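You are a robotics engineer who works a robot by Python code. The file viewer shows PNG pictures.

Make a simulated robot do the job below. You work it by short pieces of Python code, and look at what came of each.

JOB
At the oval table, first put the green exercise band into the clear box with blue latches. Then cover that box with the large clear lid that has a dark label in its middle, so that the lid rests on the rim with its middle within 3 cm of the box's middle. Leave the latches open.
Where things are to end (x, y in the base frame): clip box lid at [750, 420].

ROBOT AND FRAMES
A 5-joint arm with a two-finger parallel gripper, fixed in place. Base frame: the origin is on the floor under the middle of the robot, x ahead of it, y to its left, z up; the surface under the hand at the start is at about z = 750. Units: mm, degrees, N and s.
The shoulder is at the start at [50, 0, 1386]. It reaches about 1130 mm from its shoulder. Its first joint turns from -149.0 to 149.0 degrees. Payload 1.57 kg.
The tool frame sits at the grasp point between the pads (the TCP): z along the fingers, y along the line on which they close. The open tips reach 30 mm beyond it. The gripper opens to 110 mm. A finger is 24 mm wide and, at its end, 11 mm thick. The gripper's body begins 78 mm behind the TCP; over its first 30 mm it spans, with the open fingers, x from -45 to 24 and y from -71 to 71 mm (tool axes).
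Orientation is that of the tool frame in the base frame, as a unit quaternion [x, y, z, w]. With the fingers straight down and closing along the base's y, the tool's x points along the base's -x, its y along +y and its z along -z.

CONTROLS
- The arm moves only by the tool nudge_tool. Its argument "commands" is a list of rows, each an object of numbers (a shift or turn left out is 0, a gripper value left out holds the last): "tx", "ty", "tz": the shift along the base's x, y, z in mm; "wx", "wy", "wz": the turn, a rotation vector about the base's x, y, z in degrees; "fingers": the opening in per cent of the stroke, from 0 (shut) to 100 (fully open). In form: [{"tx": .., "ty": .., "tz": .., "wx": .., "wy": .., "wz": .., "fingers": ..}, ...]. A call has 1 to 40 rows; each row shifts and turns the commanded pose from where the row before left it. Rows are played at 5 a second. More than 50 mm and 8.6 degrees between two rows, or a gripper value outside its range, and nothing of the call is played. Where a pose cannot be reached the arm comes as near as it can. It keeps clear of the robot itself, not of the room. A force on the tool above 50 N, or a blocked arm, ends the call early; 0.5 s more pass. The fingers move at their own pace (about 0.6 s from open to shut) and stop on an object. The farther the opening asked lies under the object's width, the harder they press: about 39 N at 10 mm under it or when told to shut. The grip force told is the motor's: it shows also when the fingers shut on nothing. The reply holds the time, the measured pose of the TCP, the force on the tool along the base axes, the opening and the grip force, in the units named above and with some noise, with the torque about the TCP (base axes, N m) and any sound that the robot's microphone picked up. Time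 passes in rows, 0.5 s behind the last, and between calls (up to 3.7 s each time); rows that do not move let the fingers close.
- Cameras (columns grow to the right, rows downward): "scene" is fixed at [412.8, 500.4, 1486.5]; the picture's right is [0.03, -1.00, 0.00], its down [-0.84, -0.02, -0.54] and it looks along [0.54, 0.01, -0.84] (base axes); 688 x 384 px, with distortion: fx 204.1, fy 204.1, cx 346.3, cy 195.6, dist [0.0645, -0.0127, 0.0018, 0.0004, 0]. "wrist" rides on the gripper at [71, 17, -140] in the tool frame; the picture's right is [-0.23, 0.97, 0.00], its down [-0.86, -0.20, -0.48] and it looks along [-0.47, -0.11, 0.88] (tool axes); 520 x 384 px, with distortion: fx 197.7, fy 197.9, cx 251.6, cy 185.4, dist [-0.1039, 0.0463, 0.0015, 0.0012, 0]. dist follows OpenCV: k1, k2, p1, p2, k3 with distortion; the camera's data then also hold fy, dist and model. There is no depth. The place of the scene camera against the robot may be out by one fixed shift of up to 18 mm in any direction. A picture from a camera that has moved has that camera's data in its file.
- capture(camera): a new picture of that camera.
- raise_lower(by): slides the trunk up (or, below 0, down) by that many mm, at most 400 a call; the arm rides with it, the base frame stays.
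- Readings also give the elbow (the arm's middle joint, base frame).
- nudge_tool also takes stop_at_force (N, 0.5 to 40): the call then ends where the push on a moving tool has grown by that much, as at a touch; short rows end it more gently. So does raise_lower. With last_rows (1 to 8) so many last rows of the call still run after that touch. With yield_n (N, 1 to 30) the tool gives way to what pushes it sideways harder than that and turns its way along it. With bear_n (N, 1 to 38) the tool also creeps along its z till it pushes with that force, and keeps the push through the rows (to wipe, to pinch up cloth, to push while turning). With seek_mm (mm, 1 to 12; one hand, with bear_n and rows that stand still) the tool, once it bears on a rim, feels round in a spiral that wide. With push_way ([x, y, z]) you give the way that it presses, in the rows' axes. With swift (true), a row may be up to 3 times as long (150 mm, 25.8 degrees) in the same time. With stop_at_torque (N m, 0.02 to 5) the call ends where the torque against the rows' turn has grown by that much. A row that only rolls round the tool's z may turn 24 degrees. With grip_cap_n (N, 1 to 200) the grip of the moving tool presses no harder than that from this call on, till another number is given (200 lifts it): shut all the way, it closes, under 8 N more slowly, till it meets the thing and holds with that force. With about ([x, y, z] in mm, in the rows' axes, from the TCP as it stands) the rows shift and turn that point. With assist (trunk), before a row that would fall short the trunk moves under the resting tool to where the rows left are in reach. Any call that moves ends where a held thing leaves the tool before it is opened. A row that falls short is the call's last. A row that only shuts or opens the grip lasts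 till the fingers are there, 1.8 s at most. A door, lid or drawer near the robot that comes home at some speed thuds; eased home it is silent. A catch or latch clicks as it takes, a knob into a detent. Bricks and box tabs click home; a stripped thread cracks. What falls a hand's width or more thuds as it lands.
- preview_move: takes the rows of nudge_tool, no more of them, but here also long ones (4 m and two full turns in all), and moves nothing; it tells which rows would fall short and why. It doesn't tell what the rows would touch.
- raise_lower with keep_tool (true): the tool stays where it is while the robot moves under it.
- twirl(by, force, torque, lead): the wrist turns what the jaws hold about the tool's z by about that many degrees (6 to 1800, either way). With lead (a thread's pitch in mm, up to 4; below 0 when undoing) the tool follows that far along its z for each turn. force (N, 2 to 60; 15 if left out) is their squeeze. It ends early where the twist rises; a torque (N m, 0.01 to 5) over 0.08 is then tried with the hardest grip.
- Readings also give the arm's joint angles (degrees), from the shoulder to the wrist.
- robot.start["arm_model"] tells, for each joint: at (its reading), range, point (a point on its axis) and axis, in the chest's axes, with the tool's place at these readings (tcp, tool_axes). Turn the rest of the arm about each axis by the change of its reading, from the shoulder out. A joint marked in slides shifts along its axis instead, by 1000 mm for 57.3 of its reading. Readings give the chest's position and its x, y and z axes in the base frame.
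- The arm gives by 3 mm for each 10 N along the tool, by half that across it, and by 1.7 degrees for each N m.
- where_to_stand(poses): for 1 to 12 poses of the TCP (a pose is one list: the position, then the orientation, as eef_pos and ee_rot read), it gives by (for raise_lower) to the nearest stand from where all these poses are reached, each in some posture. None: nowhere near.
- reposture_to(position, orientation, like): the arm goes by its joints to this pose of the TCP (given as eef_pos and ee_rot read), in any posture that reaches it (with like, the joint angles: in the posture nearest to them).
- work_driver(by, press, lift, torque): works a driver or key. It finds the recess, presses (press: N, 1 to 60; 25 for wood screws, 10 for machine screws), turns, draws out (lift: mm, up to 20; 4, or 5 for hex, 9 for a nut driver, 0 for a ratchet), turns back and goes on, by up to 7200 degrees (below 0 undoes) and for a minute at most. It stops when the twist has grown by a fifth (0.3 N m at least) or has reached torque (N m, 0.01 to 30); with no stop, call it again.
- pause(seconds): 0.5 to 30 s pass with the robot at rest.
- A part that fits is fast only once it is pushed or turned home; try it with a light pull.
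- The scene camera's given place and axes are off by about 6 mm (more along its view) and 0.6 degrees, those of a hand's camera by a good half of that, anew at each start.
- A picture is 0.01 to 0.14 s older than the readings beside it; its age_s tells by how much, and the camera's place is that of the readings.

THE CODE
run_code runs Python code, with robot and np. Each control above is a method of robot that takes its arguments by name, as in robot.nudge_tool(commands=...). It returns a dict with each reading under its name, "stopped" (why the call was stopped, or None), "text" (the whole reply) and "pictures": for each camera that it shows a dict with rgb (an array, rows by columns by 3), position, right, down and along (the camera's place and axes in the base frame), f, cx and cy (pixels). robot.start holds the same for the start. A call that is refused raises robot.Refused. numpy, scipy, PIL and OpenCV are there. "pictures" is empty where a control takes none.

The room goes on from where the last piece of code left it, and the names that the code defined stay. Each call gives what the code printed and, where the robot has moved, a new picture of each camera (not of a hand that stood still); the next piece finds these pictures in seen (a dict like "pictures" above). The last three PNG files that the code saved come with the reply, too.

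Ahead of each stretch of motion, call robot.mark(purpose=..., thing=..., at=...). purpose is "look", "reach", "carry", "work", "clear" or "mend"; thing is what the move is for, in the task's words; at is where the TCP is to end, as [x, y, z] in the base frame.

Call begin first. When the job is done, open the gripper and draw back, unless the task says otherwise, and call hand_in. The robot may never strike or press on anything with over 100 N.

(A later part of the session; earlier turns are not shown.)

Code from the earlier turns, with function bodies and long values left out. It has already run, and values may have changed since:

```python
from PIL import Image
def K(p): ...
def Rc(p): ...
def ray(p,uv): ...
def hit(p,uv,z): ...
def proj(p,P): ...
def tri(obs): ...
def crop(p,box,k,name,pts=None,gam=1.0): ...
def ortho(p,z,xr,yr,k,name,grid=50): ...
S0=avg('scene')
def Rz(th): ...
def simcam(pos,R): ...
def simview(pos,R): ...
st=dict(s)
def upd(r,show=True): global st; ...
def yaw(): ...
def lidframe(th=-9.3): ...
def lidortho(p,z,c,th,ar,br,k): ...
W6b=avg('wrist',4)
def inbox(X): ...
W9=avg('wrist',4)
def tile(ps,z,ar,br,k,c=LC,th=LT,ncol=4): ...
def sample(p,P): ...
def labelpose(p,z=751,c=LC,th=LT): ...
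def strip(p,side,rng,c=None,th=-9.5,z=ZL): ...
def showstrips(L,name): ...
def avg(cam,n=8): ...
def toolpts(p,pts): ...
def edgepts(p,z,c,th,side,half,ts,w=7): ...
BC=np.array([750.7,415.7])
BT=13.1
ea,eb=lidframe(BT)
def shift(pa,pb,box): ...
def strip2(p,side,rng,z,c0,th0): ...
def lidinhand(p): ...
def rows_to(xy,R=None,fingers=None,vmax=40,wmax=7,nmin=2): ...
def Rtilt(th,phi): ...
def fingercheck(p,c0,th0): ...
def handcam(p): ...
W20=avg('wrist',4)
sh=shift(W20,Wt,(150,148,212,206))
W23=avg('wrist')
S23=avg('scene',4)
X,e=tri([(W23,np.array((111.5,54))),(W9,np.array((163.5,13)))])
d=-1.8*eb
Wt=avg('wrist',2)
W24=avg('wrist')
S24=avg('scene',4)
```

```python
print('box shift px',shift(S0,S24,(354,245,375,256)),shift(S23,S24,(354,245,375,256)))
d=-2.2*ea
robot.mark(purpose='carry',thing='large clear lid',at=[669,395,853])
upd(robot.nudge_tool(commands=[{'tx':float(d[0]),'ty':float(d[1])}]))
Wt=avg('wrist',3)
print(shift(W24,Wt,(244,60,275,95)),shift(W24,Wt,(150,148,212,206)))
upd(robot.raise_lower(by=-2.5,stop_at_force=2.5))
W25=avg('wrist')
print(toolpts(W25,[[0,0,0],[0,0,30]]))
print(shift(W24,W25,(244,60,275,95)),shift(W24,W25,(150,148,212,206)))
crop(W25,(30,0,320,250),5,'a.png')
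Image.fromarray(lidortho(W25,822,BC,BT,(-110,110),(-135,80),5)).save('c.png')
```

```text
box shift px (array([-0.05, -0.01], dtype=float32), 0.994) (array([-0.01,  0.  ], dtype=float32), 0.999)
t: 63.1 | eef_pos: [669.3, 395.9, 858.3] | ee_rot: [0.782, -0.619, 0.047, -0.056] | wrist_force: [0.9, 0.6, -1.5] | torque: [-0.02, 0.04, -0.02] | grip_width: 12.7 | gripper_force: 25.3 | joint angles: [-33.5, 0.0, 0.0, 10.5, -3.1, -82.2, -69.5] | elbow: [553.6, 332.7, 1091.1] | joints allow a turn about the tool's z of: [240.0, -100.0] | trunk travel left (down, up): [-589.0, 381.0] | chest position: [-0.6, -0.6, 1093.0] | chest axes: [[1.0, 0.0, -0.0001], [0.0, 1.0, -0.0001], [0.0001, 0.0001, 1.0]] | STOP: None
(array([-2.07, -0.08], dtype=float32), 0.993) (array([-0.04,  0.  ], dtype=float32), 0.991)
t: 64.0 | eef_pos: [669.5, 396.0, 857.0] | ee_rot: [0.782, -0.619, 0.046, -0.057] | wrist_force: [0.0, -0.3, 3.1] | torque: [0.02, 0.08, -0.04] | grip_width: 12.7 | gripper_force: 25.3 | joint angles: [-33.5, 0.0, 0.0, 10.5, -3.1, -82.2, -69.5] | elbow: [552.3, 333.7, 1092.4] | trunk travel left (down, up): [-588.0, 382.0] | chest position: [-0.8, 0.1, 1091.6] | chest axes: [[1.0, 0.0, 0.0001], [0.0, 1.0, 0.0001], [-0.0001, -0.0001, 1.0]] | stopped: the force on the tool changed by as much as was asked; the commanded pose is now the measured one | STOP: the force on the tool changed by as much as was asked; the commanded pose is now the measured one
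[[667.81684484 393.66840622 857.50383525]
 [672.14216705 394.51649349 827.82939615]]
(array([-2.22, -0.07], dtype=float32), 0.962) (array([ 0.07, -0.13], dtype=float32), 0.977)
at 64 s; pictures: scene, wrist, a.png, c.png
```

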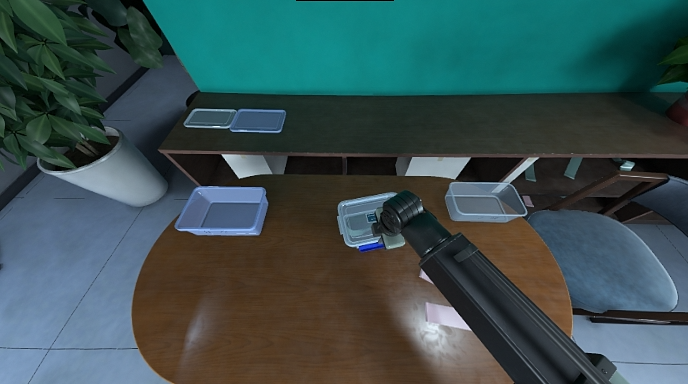

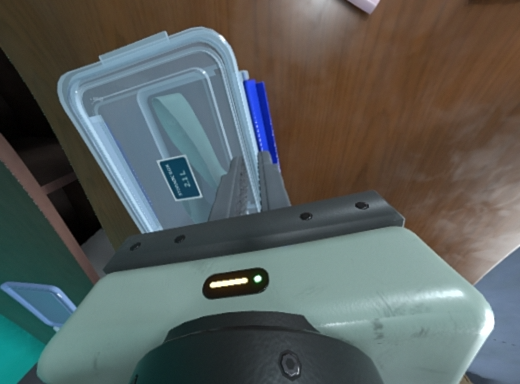

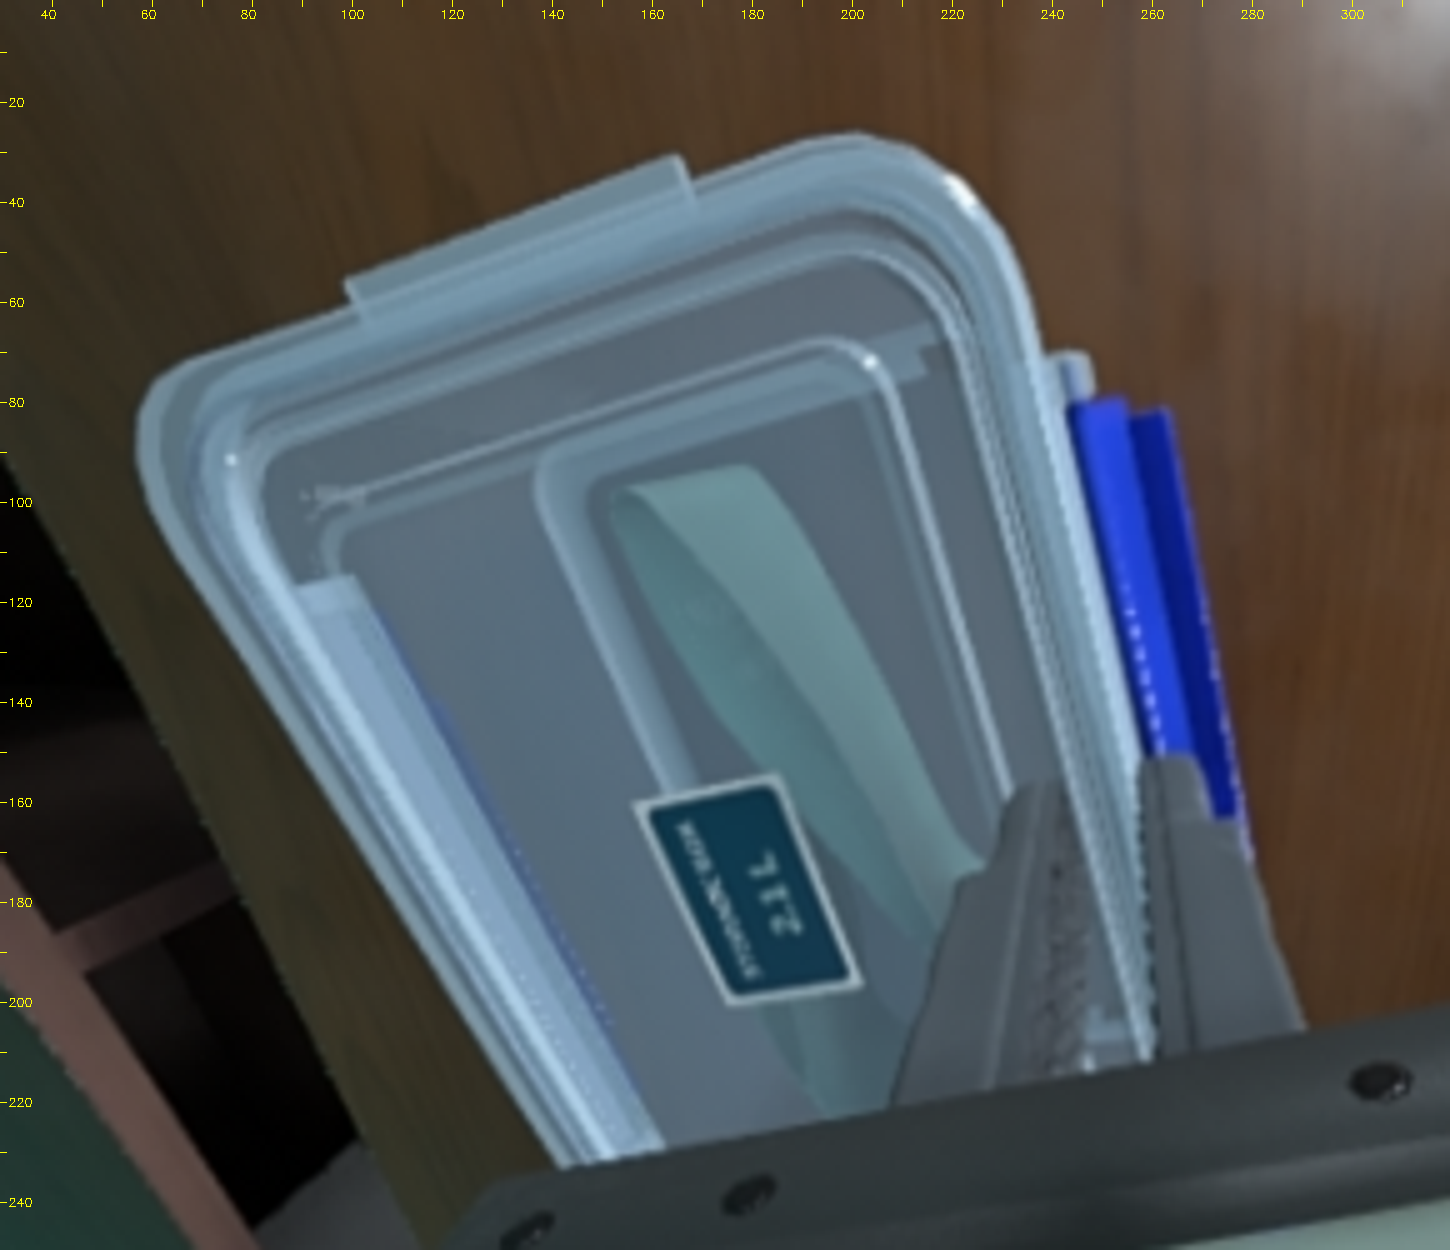

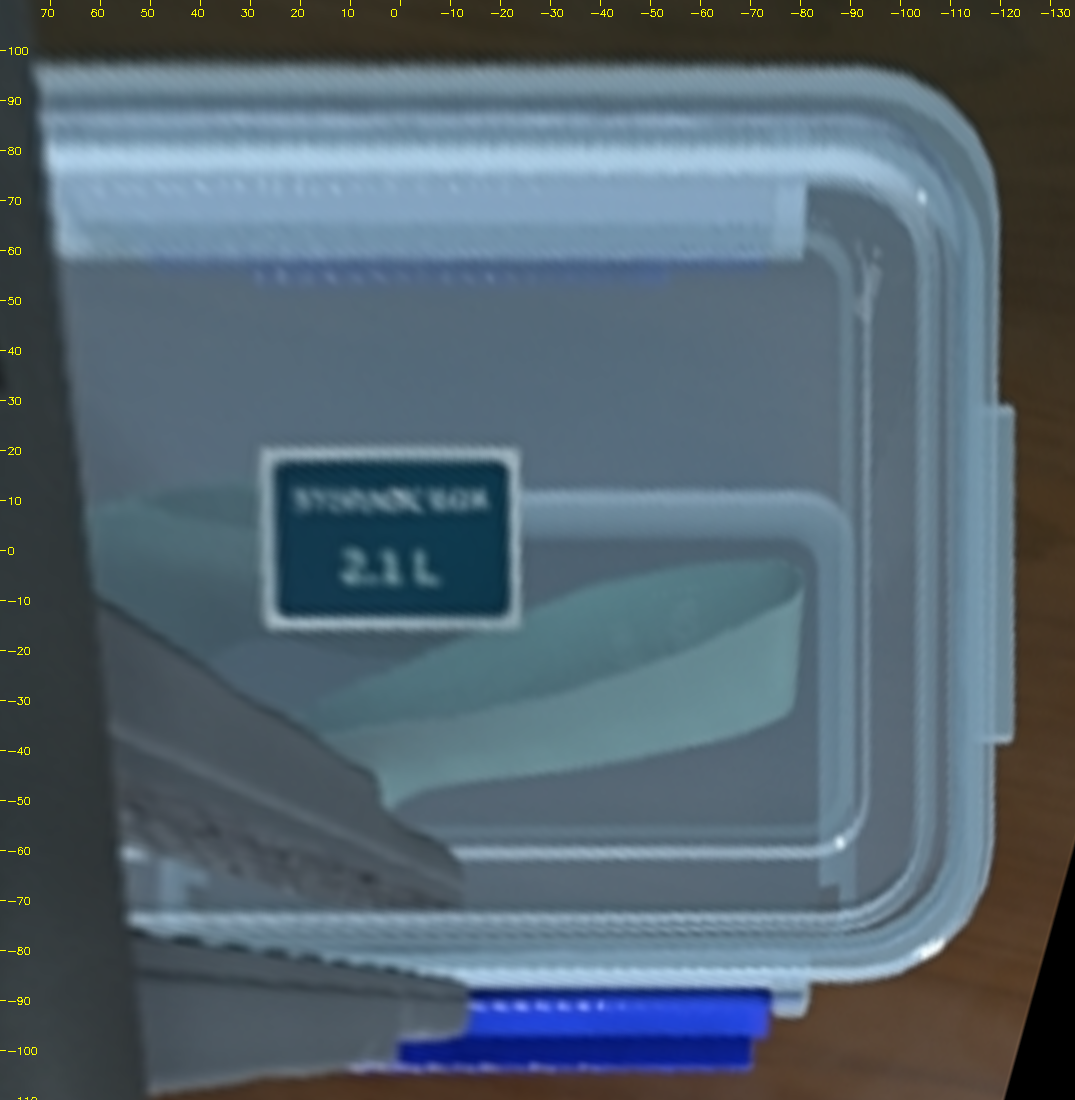

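```python
robot.mark(purpose='clear',thing='large clear lid',at=[669,396,960])
upd(robot.raise_lower(by=0.8))
upd(robot.nudge_tool(commands=[{'fingers':20},{}]))
W26=avg('wrist');S26=avg('scene',4)
print(toolpts(W26,[[0,0,0],[0,0,30]]))
crop(W26,(30,0,320,250),5,'a.png')
crop(S26,(320,170,430,270),9,'b.png')
Image.fromarray(lidortho(W26,822,BC,BT,(-110,110),(-135,80),5)).save('c.png')
```

```text
t: 64.7 | eef_pos: [670.2, 396.4, 857.3] | ee_rot: [0.782, -0.619, 0.047, -0.056] | wrist_force: [-0.5, 0.3, -1.1] | torque: [-0.02, 0.07, -0.03] | grip_width: 12.7 | gripper_force: 25.3 | joint angles: [-33.6, 0.0, 0.0, 10.5, -3.1, -82.2, -69.5] | elbow: [552.7, 331.8, 1094.2] | trunk travel left (down, up): [-589.0, 381.0] | chest position: [-0.3, 0.1, 1094.5] | chest axes: [[1.0, 0.0, -0.0001], [0.0, 1.0, -0.0001], [0.0001, 0.0001, 1.0]] | STOP: None
t: 65.5 | eef_pos: [670.3, 396.5, 857.3] | ee_rot: [0.782, -0.619, 0.046, -0.056] | wrist_force: [-0.3, 0.1, 0.1] | mean force: [-0.05, 0.31, -0.64] | torque: [0.03, 0.01, -0.02] | grip_width: 21.7 | gripper_force: 0.0 | joint angles: [-33.6, 0.0, 0.0, 10.5, -3.1, -82.2, -69.5] | elbow: [552.7, 331.8, 1094.2] | joints allow a turn about the tool's z of: [240.0, -100.0] | trunk travel left (down, up): [-589.0, 381.0] | chest position: [-0.4, -0.0, 1094.6] | chest axes: [[1.0, 0.0, 0.0], [0.0, 1.0, 0.0], [0.0, 0.0, 1.0]] | STOP: None
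[[668.43546932 394.59624781 858.09706579]
 [672.7422953  395.40654509 828.41888073]]
at 65 s; pictures: scene, wrist, a.png, b.png, c.png
```

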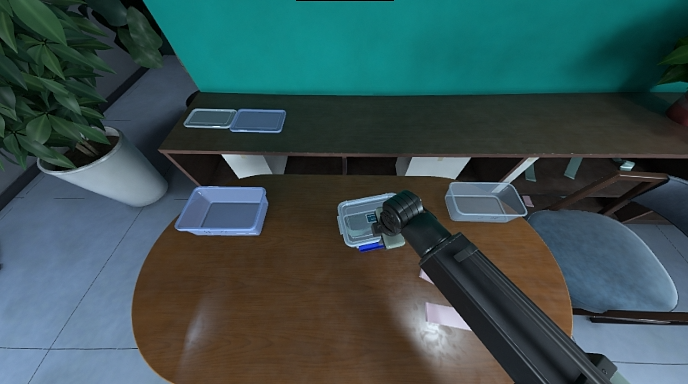

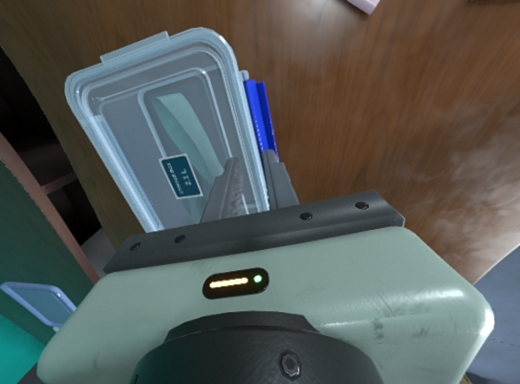

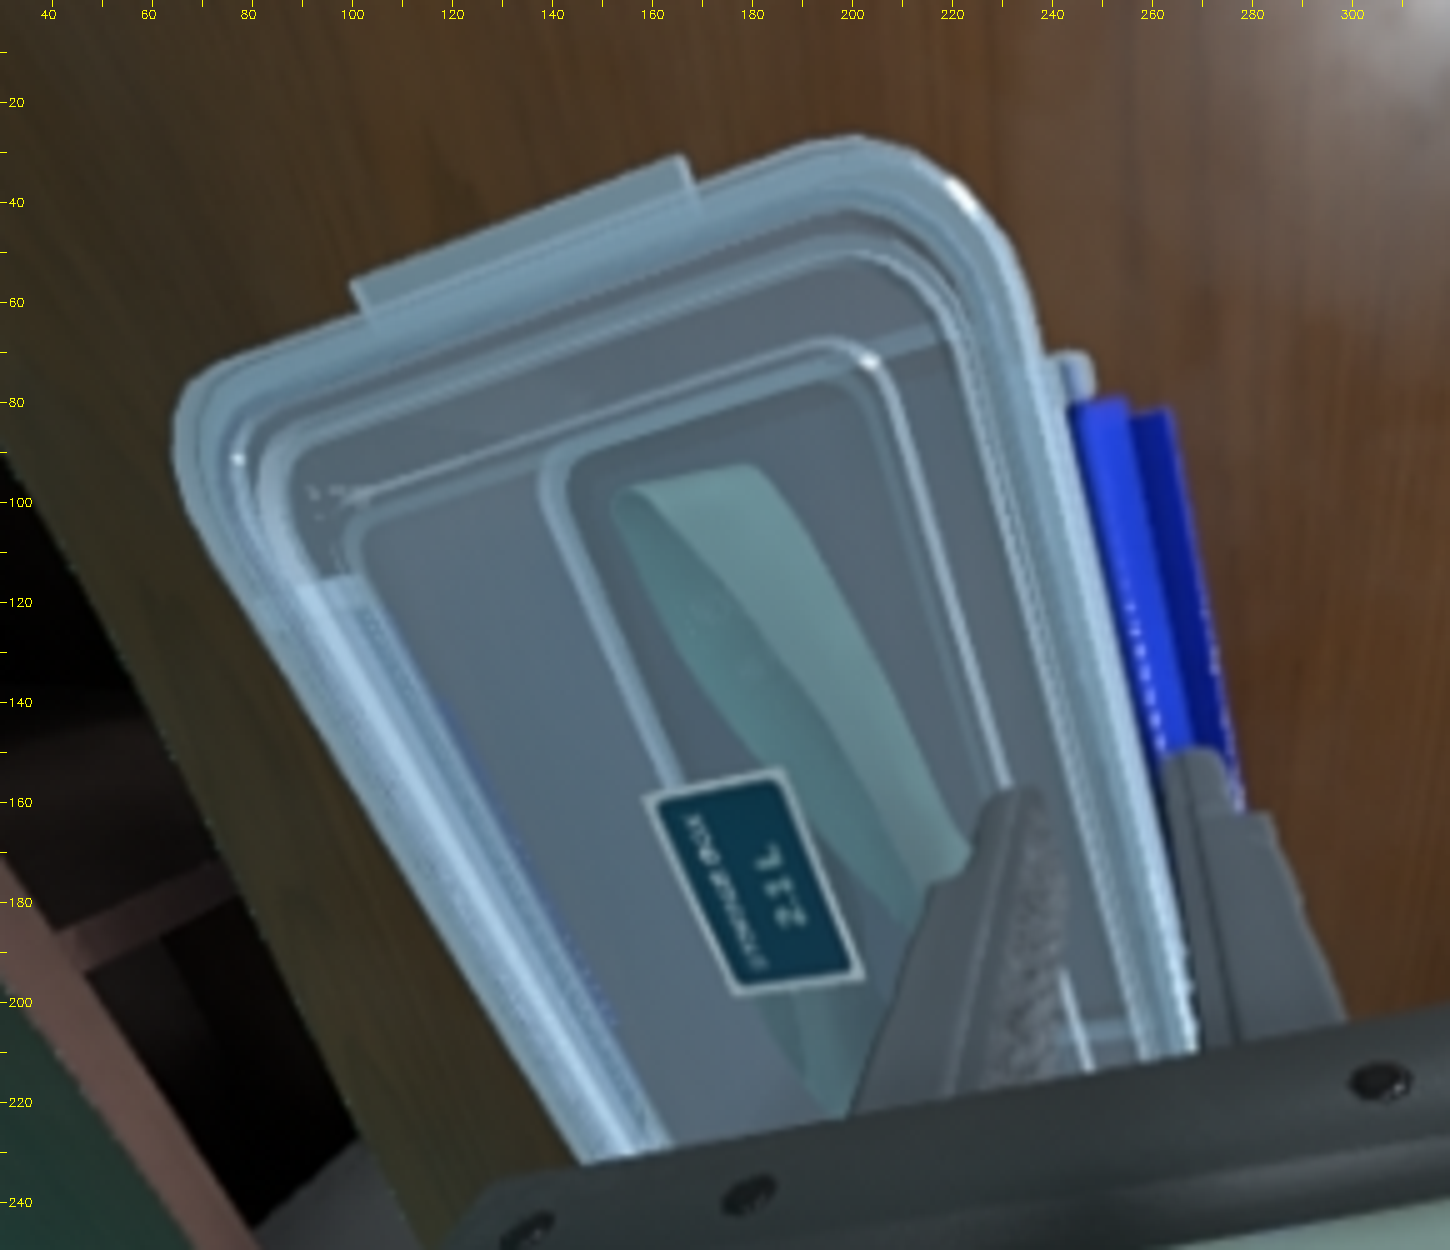

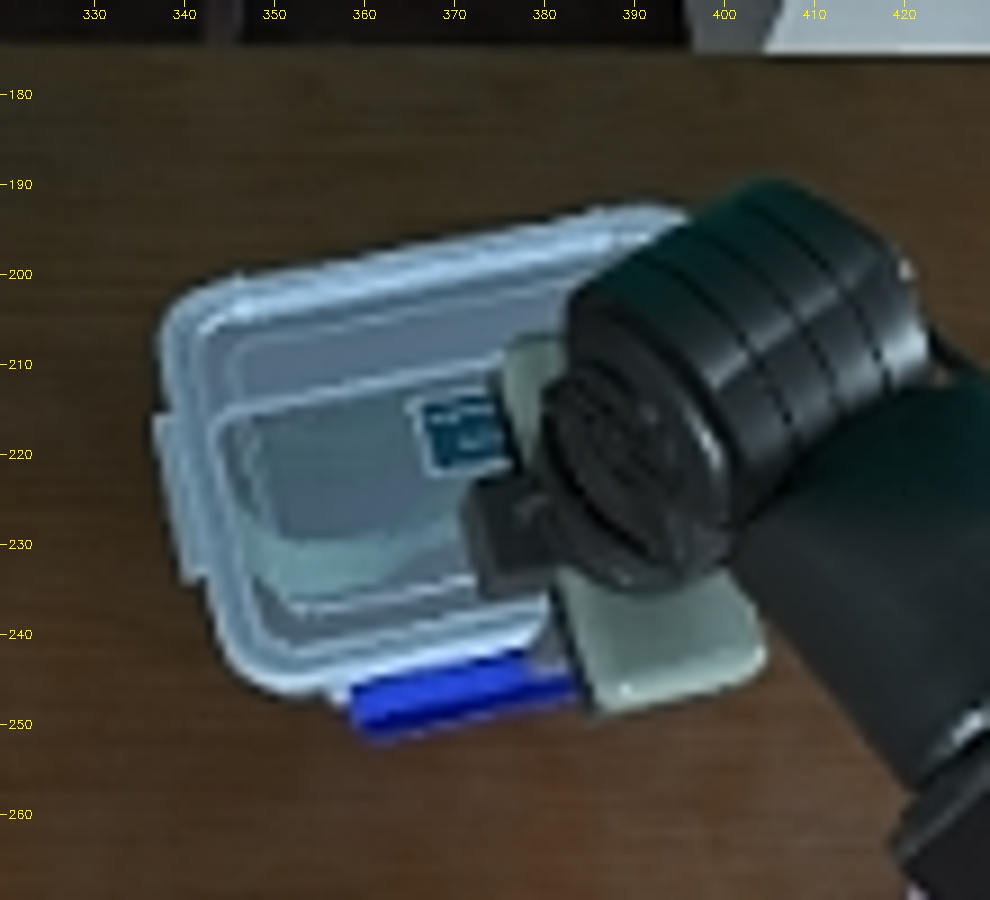

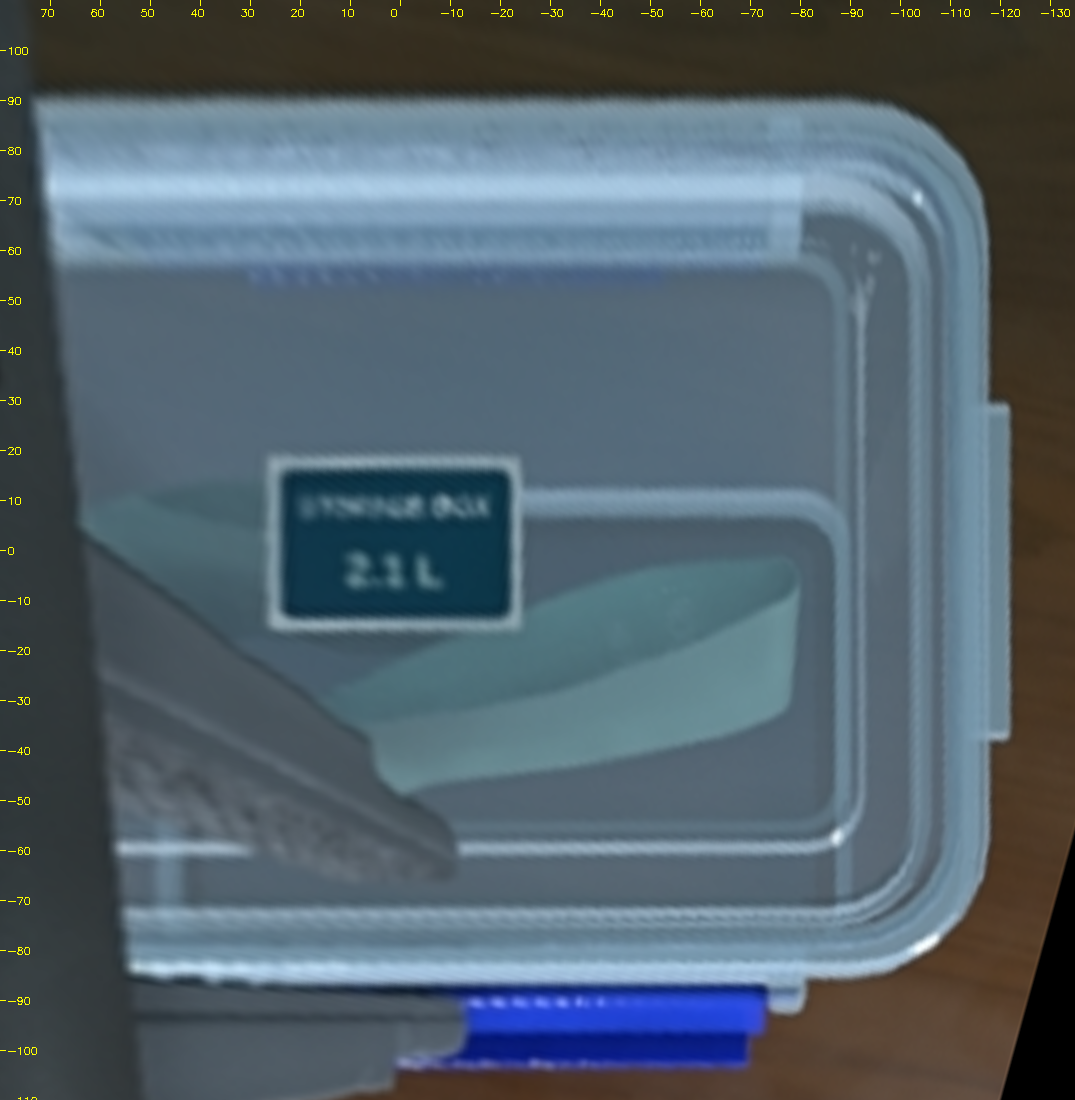

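```python
robot.mark(purpose='clear',thing='large clear lid',at=[610,340,978])
upd(robot.raise_lower(by=120))
rows=rows_to([610,340],fingers=100,nmin=4)
pv=robot.preview_move(commands=rows)['text'];print(pv)
if pv.startswith('every'): upd(robot.nudge_tool(commands=rows))
W27=avg('wrist');S27=avg('scene')
print('lid middle',labelpose(W27,826,c=BC,th=BT),'box',BC,BT)
print('box shift px',shift(S0,S27,(354,245,385,256)))
crop(W27,(60,40,300,250),5,'a.png')
crop(S27,(320,170,430,270),9,'b.png')
Image.fromarray(np.vstack([S0['rgb'],S27['rgb']])).resize((1032,1152),Image.LANCZOS).save('c.png')
```

```text
t: 67.1 | eef_pos: [669.5, 396.3, 980.0] | ee_rot: [0.782, -0.619, 0.047, -0.056] | wrist_force: [0.1, 0.9, 0.2] | torque: [-0.02, 0.02, 0.04] | grip_width: 21.7 | gripper_force: 0.2 | joint angles: [-33.6, 0.0, 0.0, 10.5, -3.1, -82.2, -69.5] | elbow: [550.5, 334.2, 1215.6] | trunk travel left (down, up): [-709.0, 261.0] | chest position: [0.0, -1.3, 1215.4] | chest axes: [[1.0, 0.0, 0.0], [0.0, 1.0, 0.0001], [0.0, -0.0001, 1.0]] | STOP: None
every row is in reach
t: 68.7 | eef_pos: [610.2, 339.3, 977.7] | ee_rot: [0.783, -0.618, 0.045, -0.057] | wrist_force: [-0.4, -0.4, -0.5] | torque: [-0.03, -0.02, 0.02] | grip_width: 110.1 | gripper_force: 0.1 | joint angles: [-32.1, 0.0, 0.0, 5.8, -2.7, -82.0, -71.0] | elbow: [490.6, 279.0, 1213.5] | joints allow a turn about the tool's z of: [240.0, -100.0] | trunk travel left (down, up): [-709.0, 261.0] | chest position: [-0.4, -1.1, 1212.7] | chest axes: [[1.0, 0.0, 0.0], [0.0, 1.0, -0.0001], [0.0, 0.0001, 1.0]] | STOP: None
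lid middle (array([719.32276571, 426.86667449]), np.float64(10.553083689697655), np.float64(40.33608806019741)) box [750.7 415.7] 13.1
box shift px (array([0.21, 0.17], dtype=float32), 0.966)
at 69 s; pictures: scene, wrist, a.png, b.png, c.png
```

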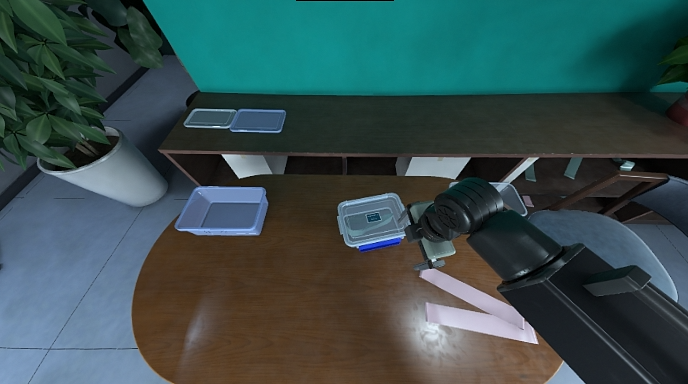

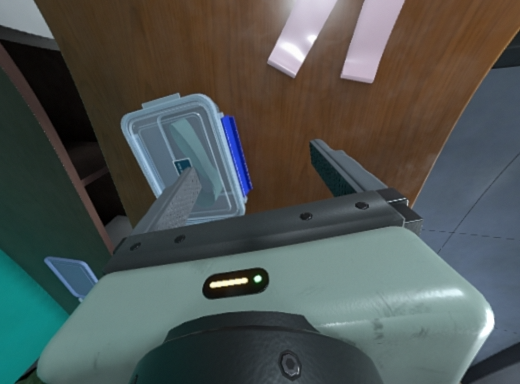

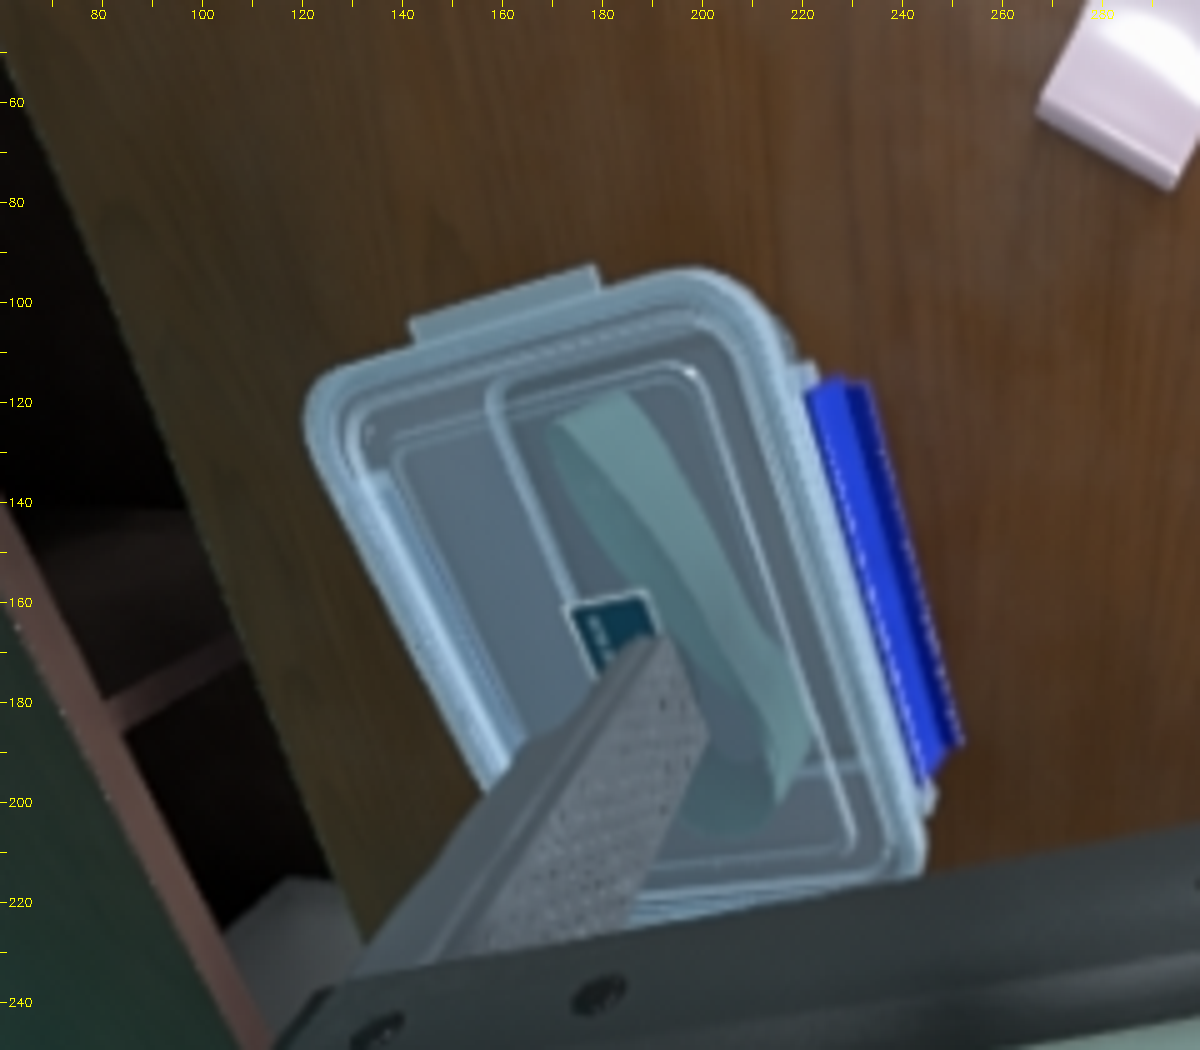

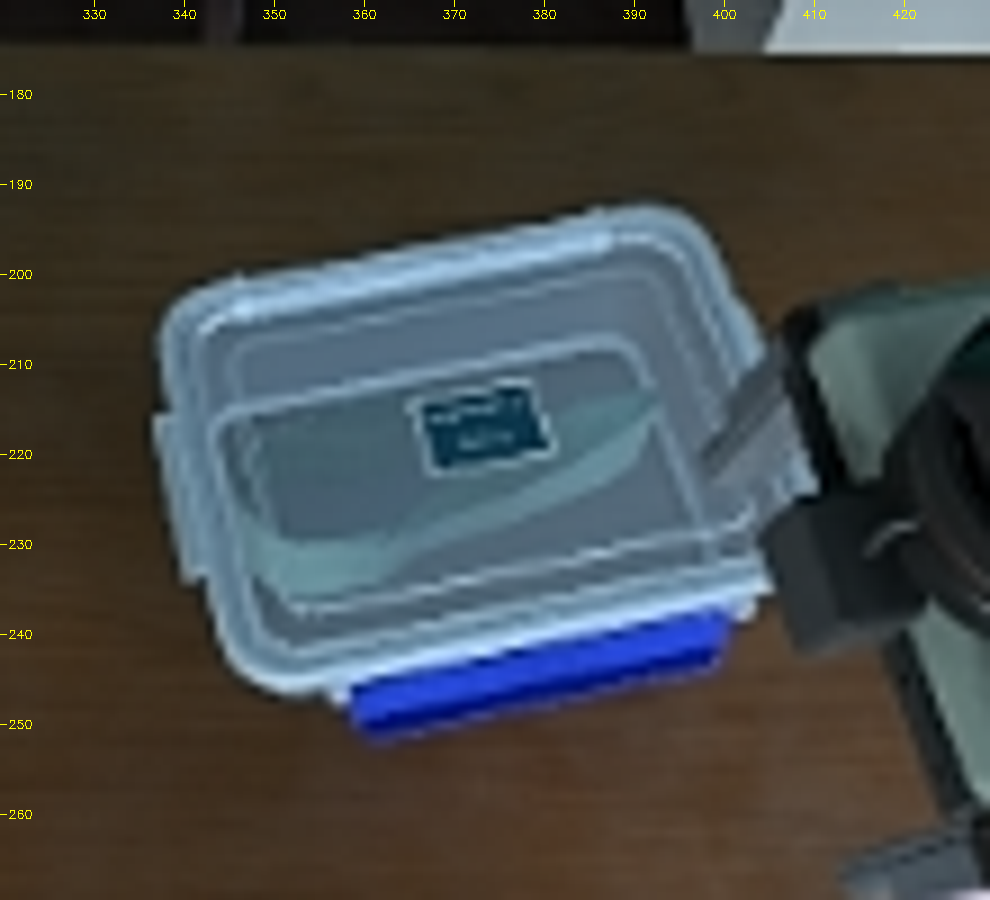

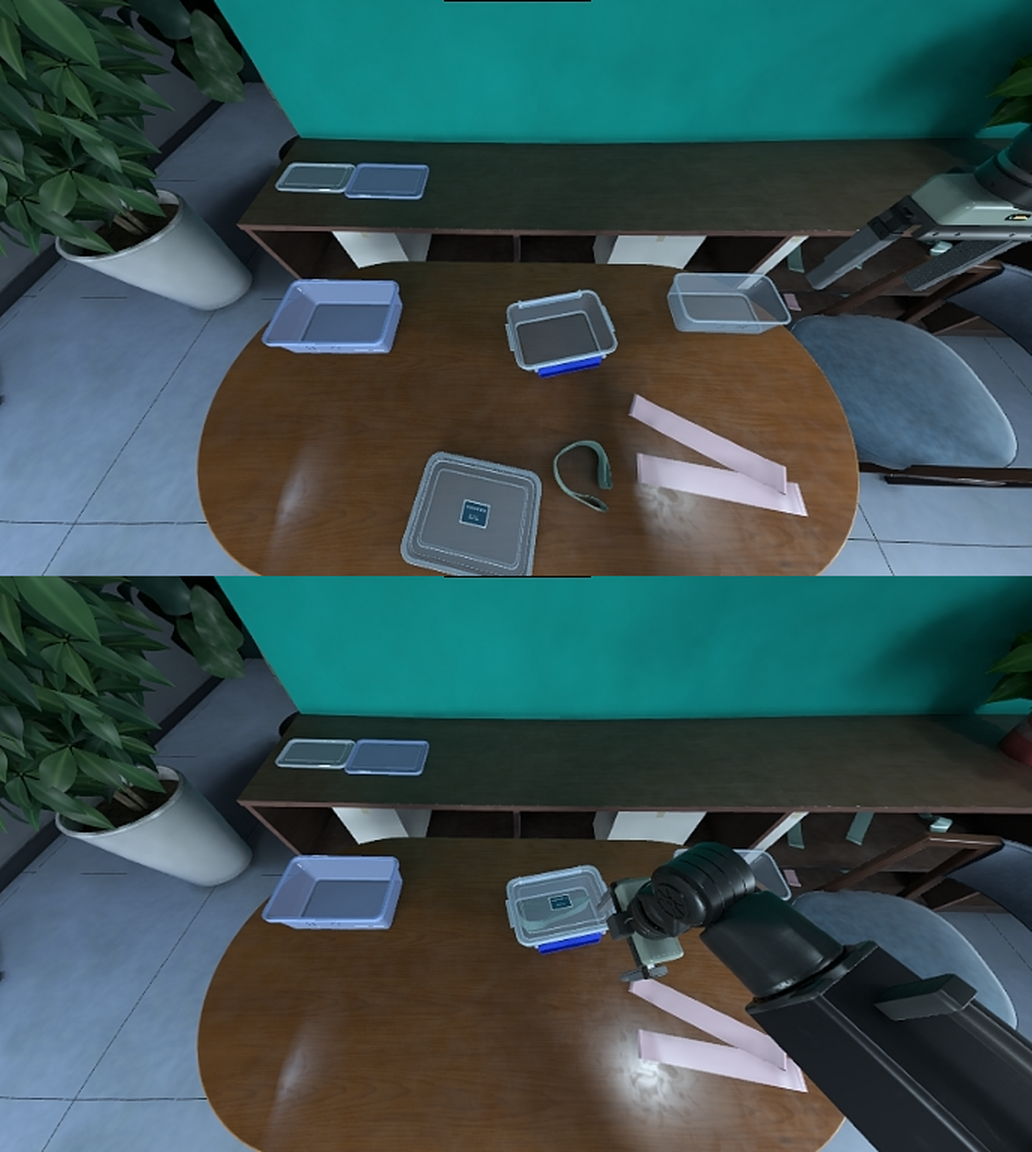

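```python
print('wrist, after release',labelpose(W26,826,c=BC,th=BT))
print('scene, now',labelpose(S27,822,c=BC,th=BT))
print('scene rim middle at start',hit(S0,[(340,233),(336.5,215.7),(409,220),(402,203.5)],812).mean(0))
print('lid shift since release px',shift(S26,S27,(335,195,372,250)))
```

```text
wrist, after release (array([749.41739826, 414.52469158]), np.float64(13.061453862181903), np.float64(35.21704132944731))
scene, now (array([746.11700985, 412.7708277 ]), np.float64(13.89230880812306), np.float64(34.77642879882867))
scene rim middle at start [748.29650028 414.61158701 812.        ]
lid shift since release px (array([0.01, 0.01], dtype=float32), 0.998)
at 69 s; pictures: none, as the robot has not moved
```

Request:
hand_in()

```text
Handed in.
```

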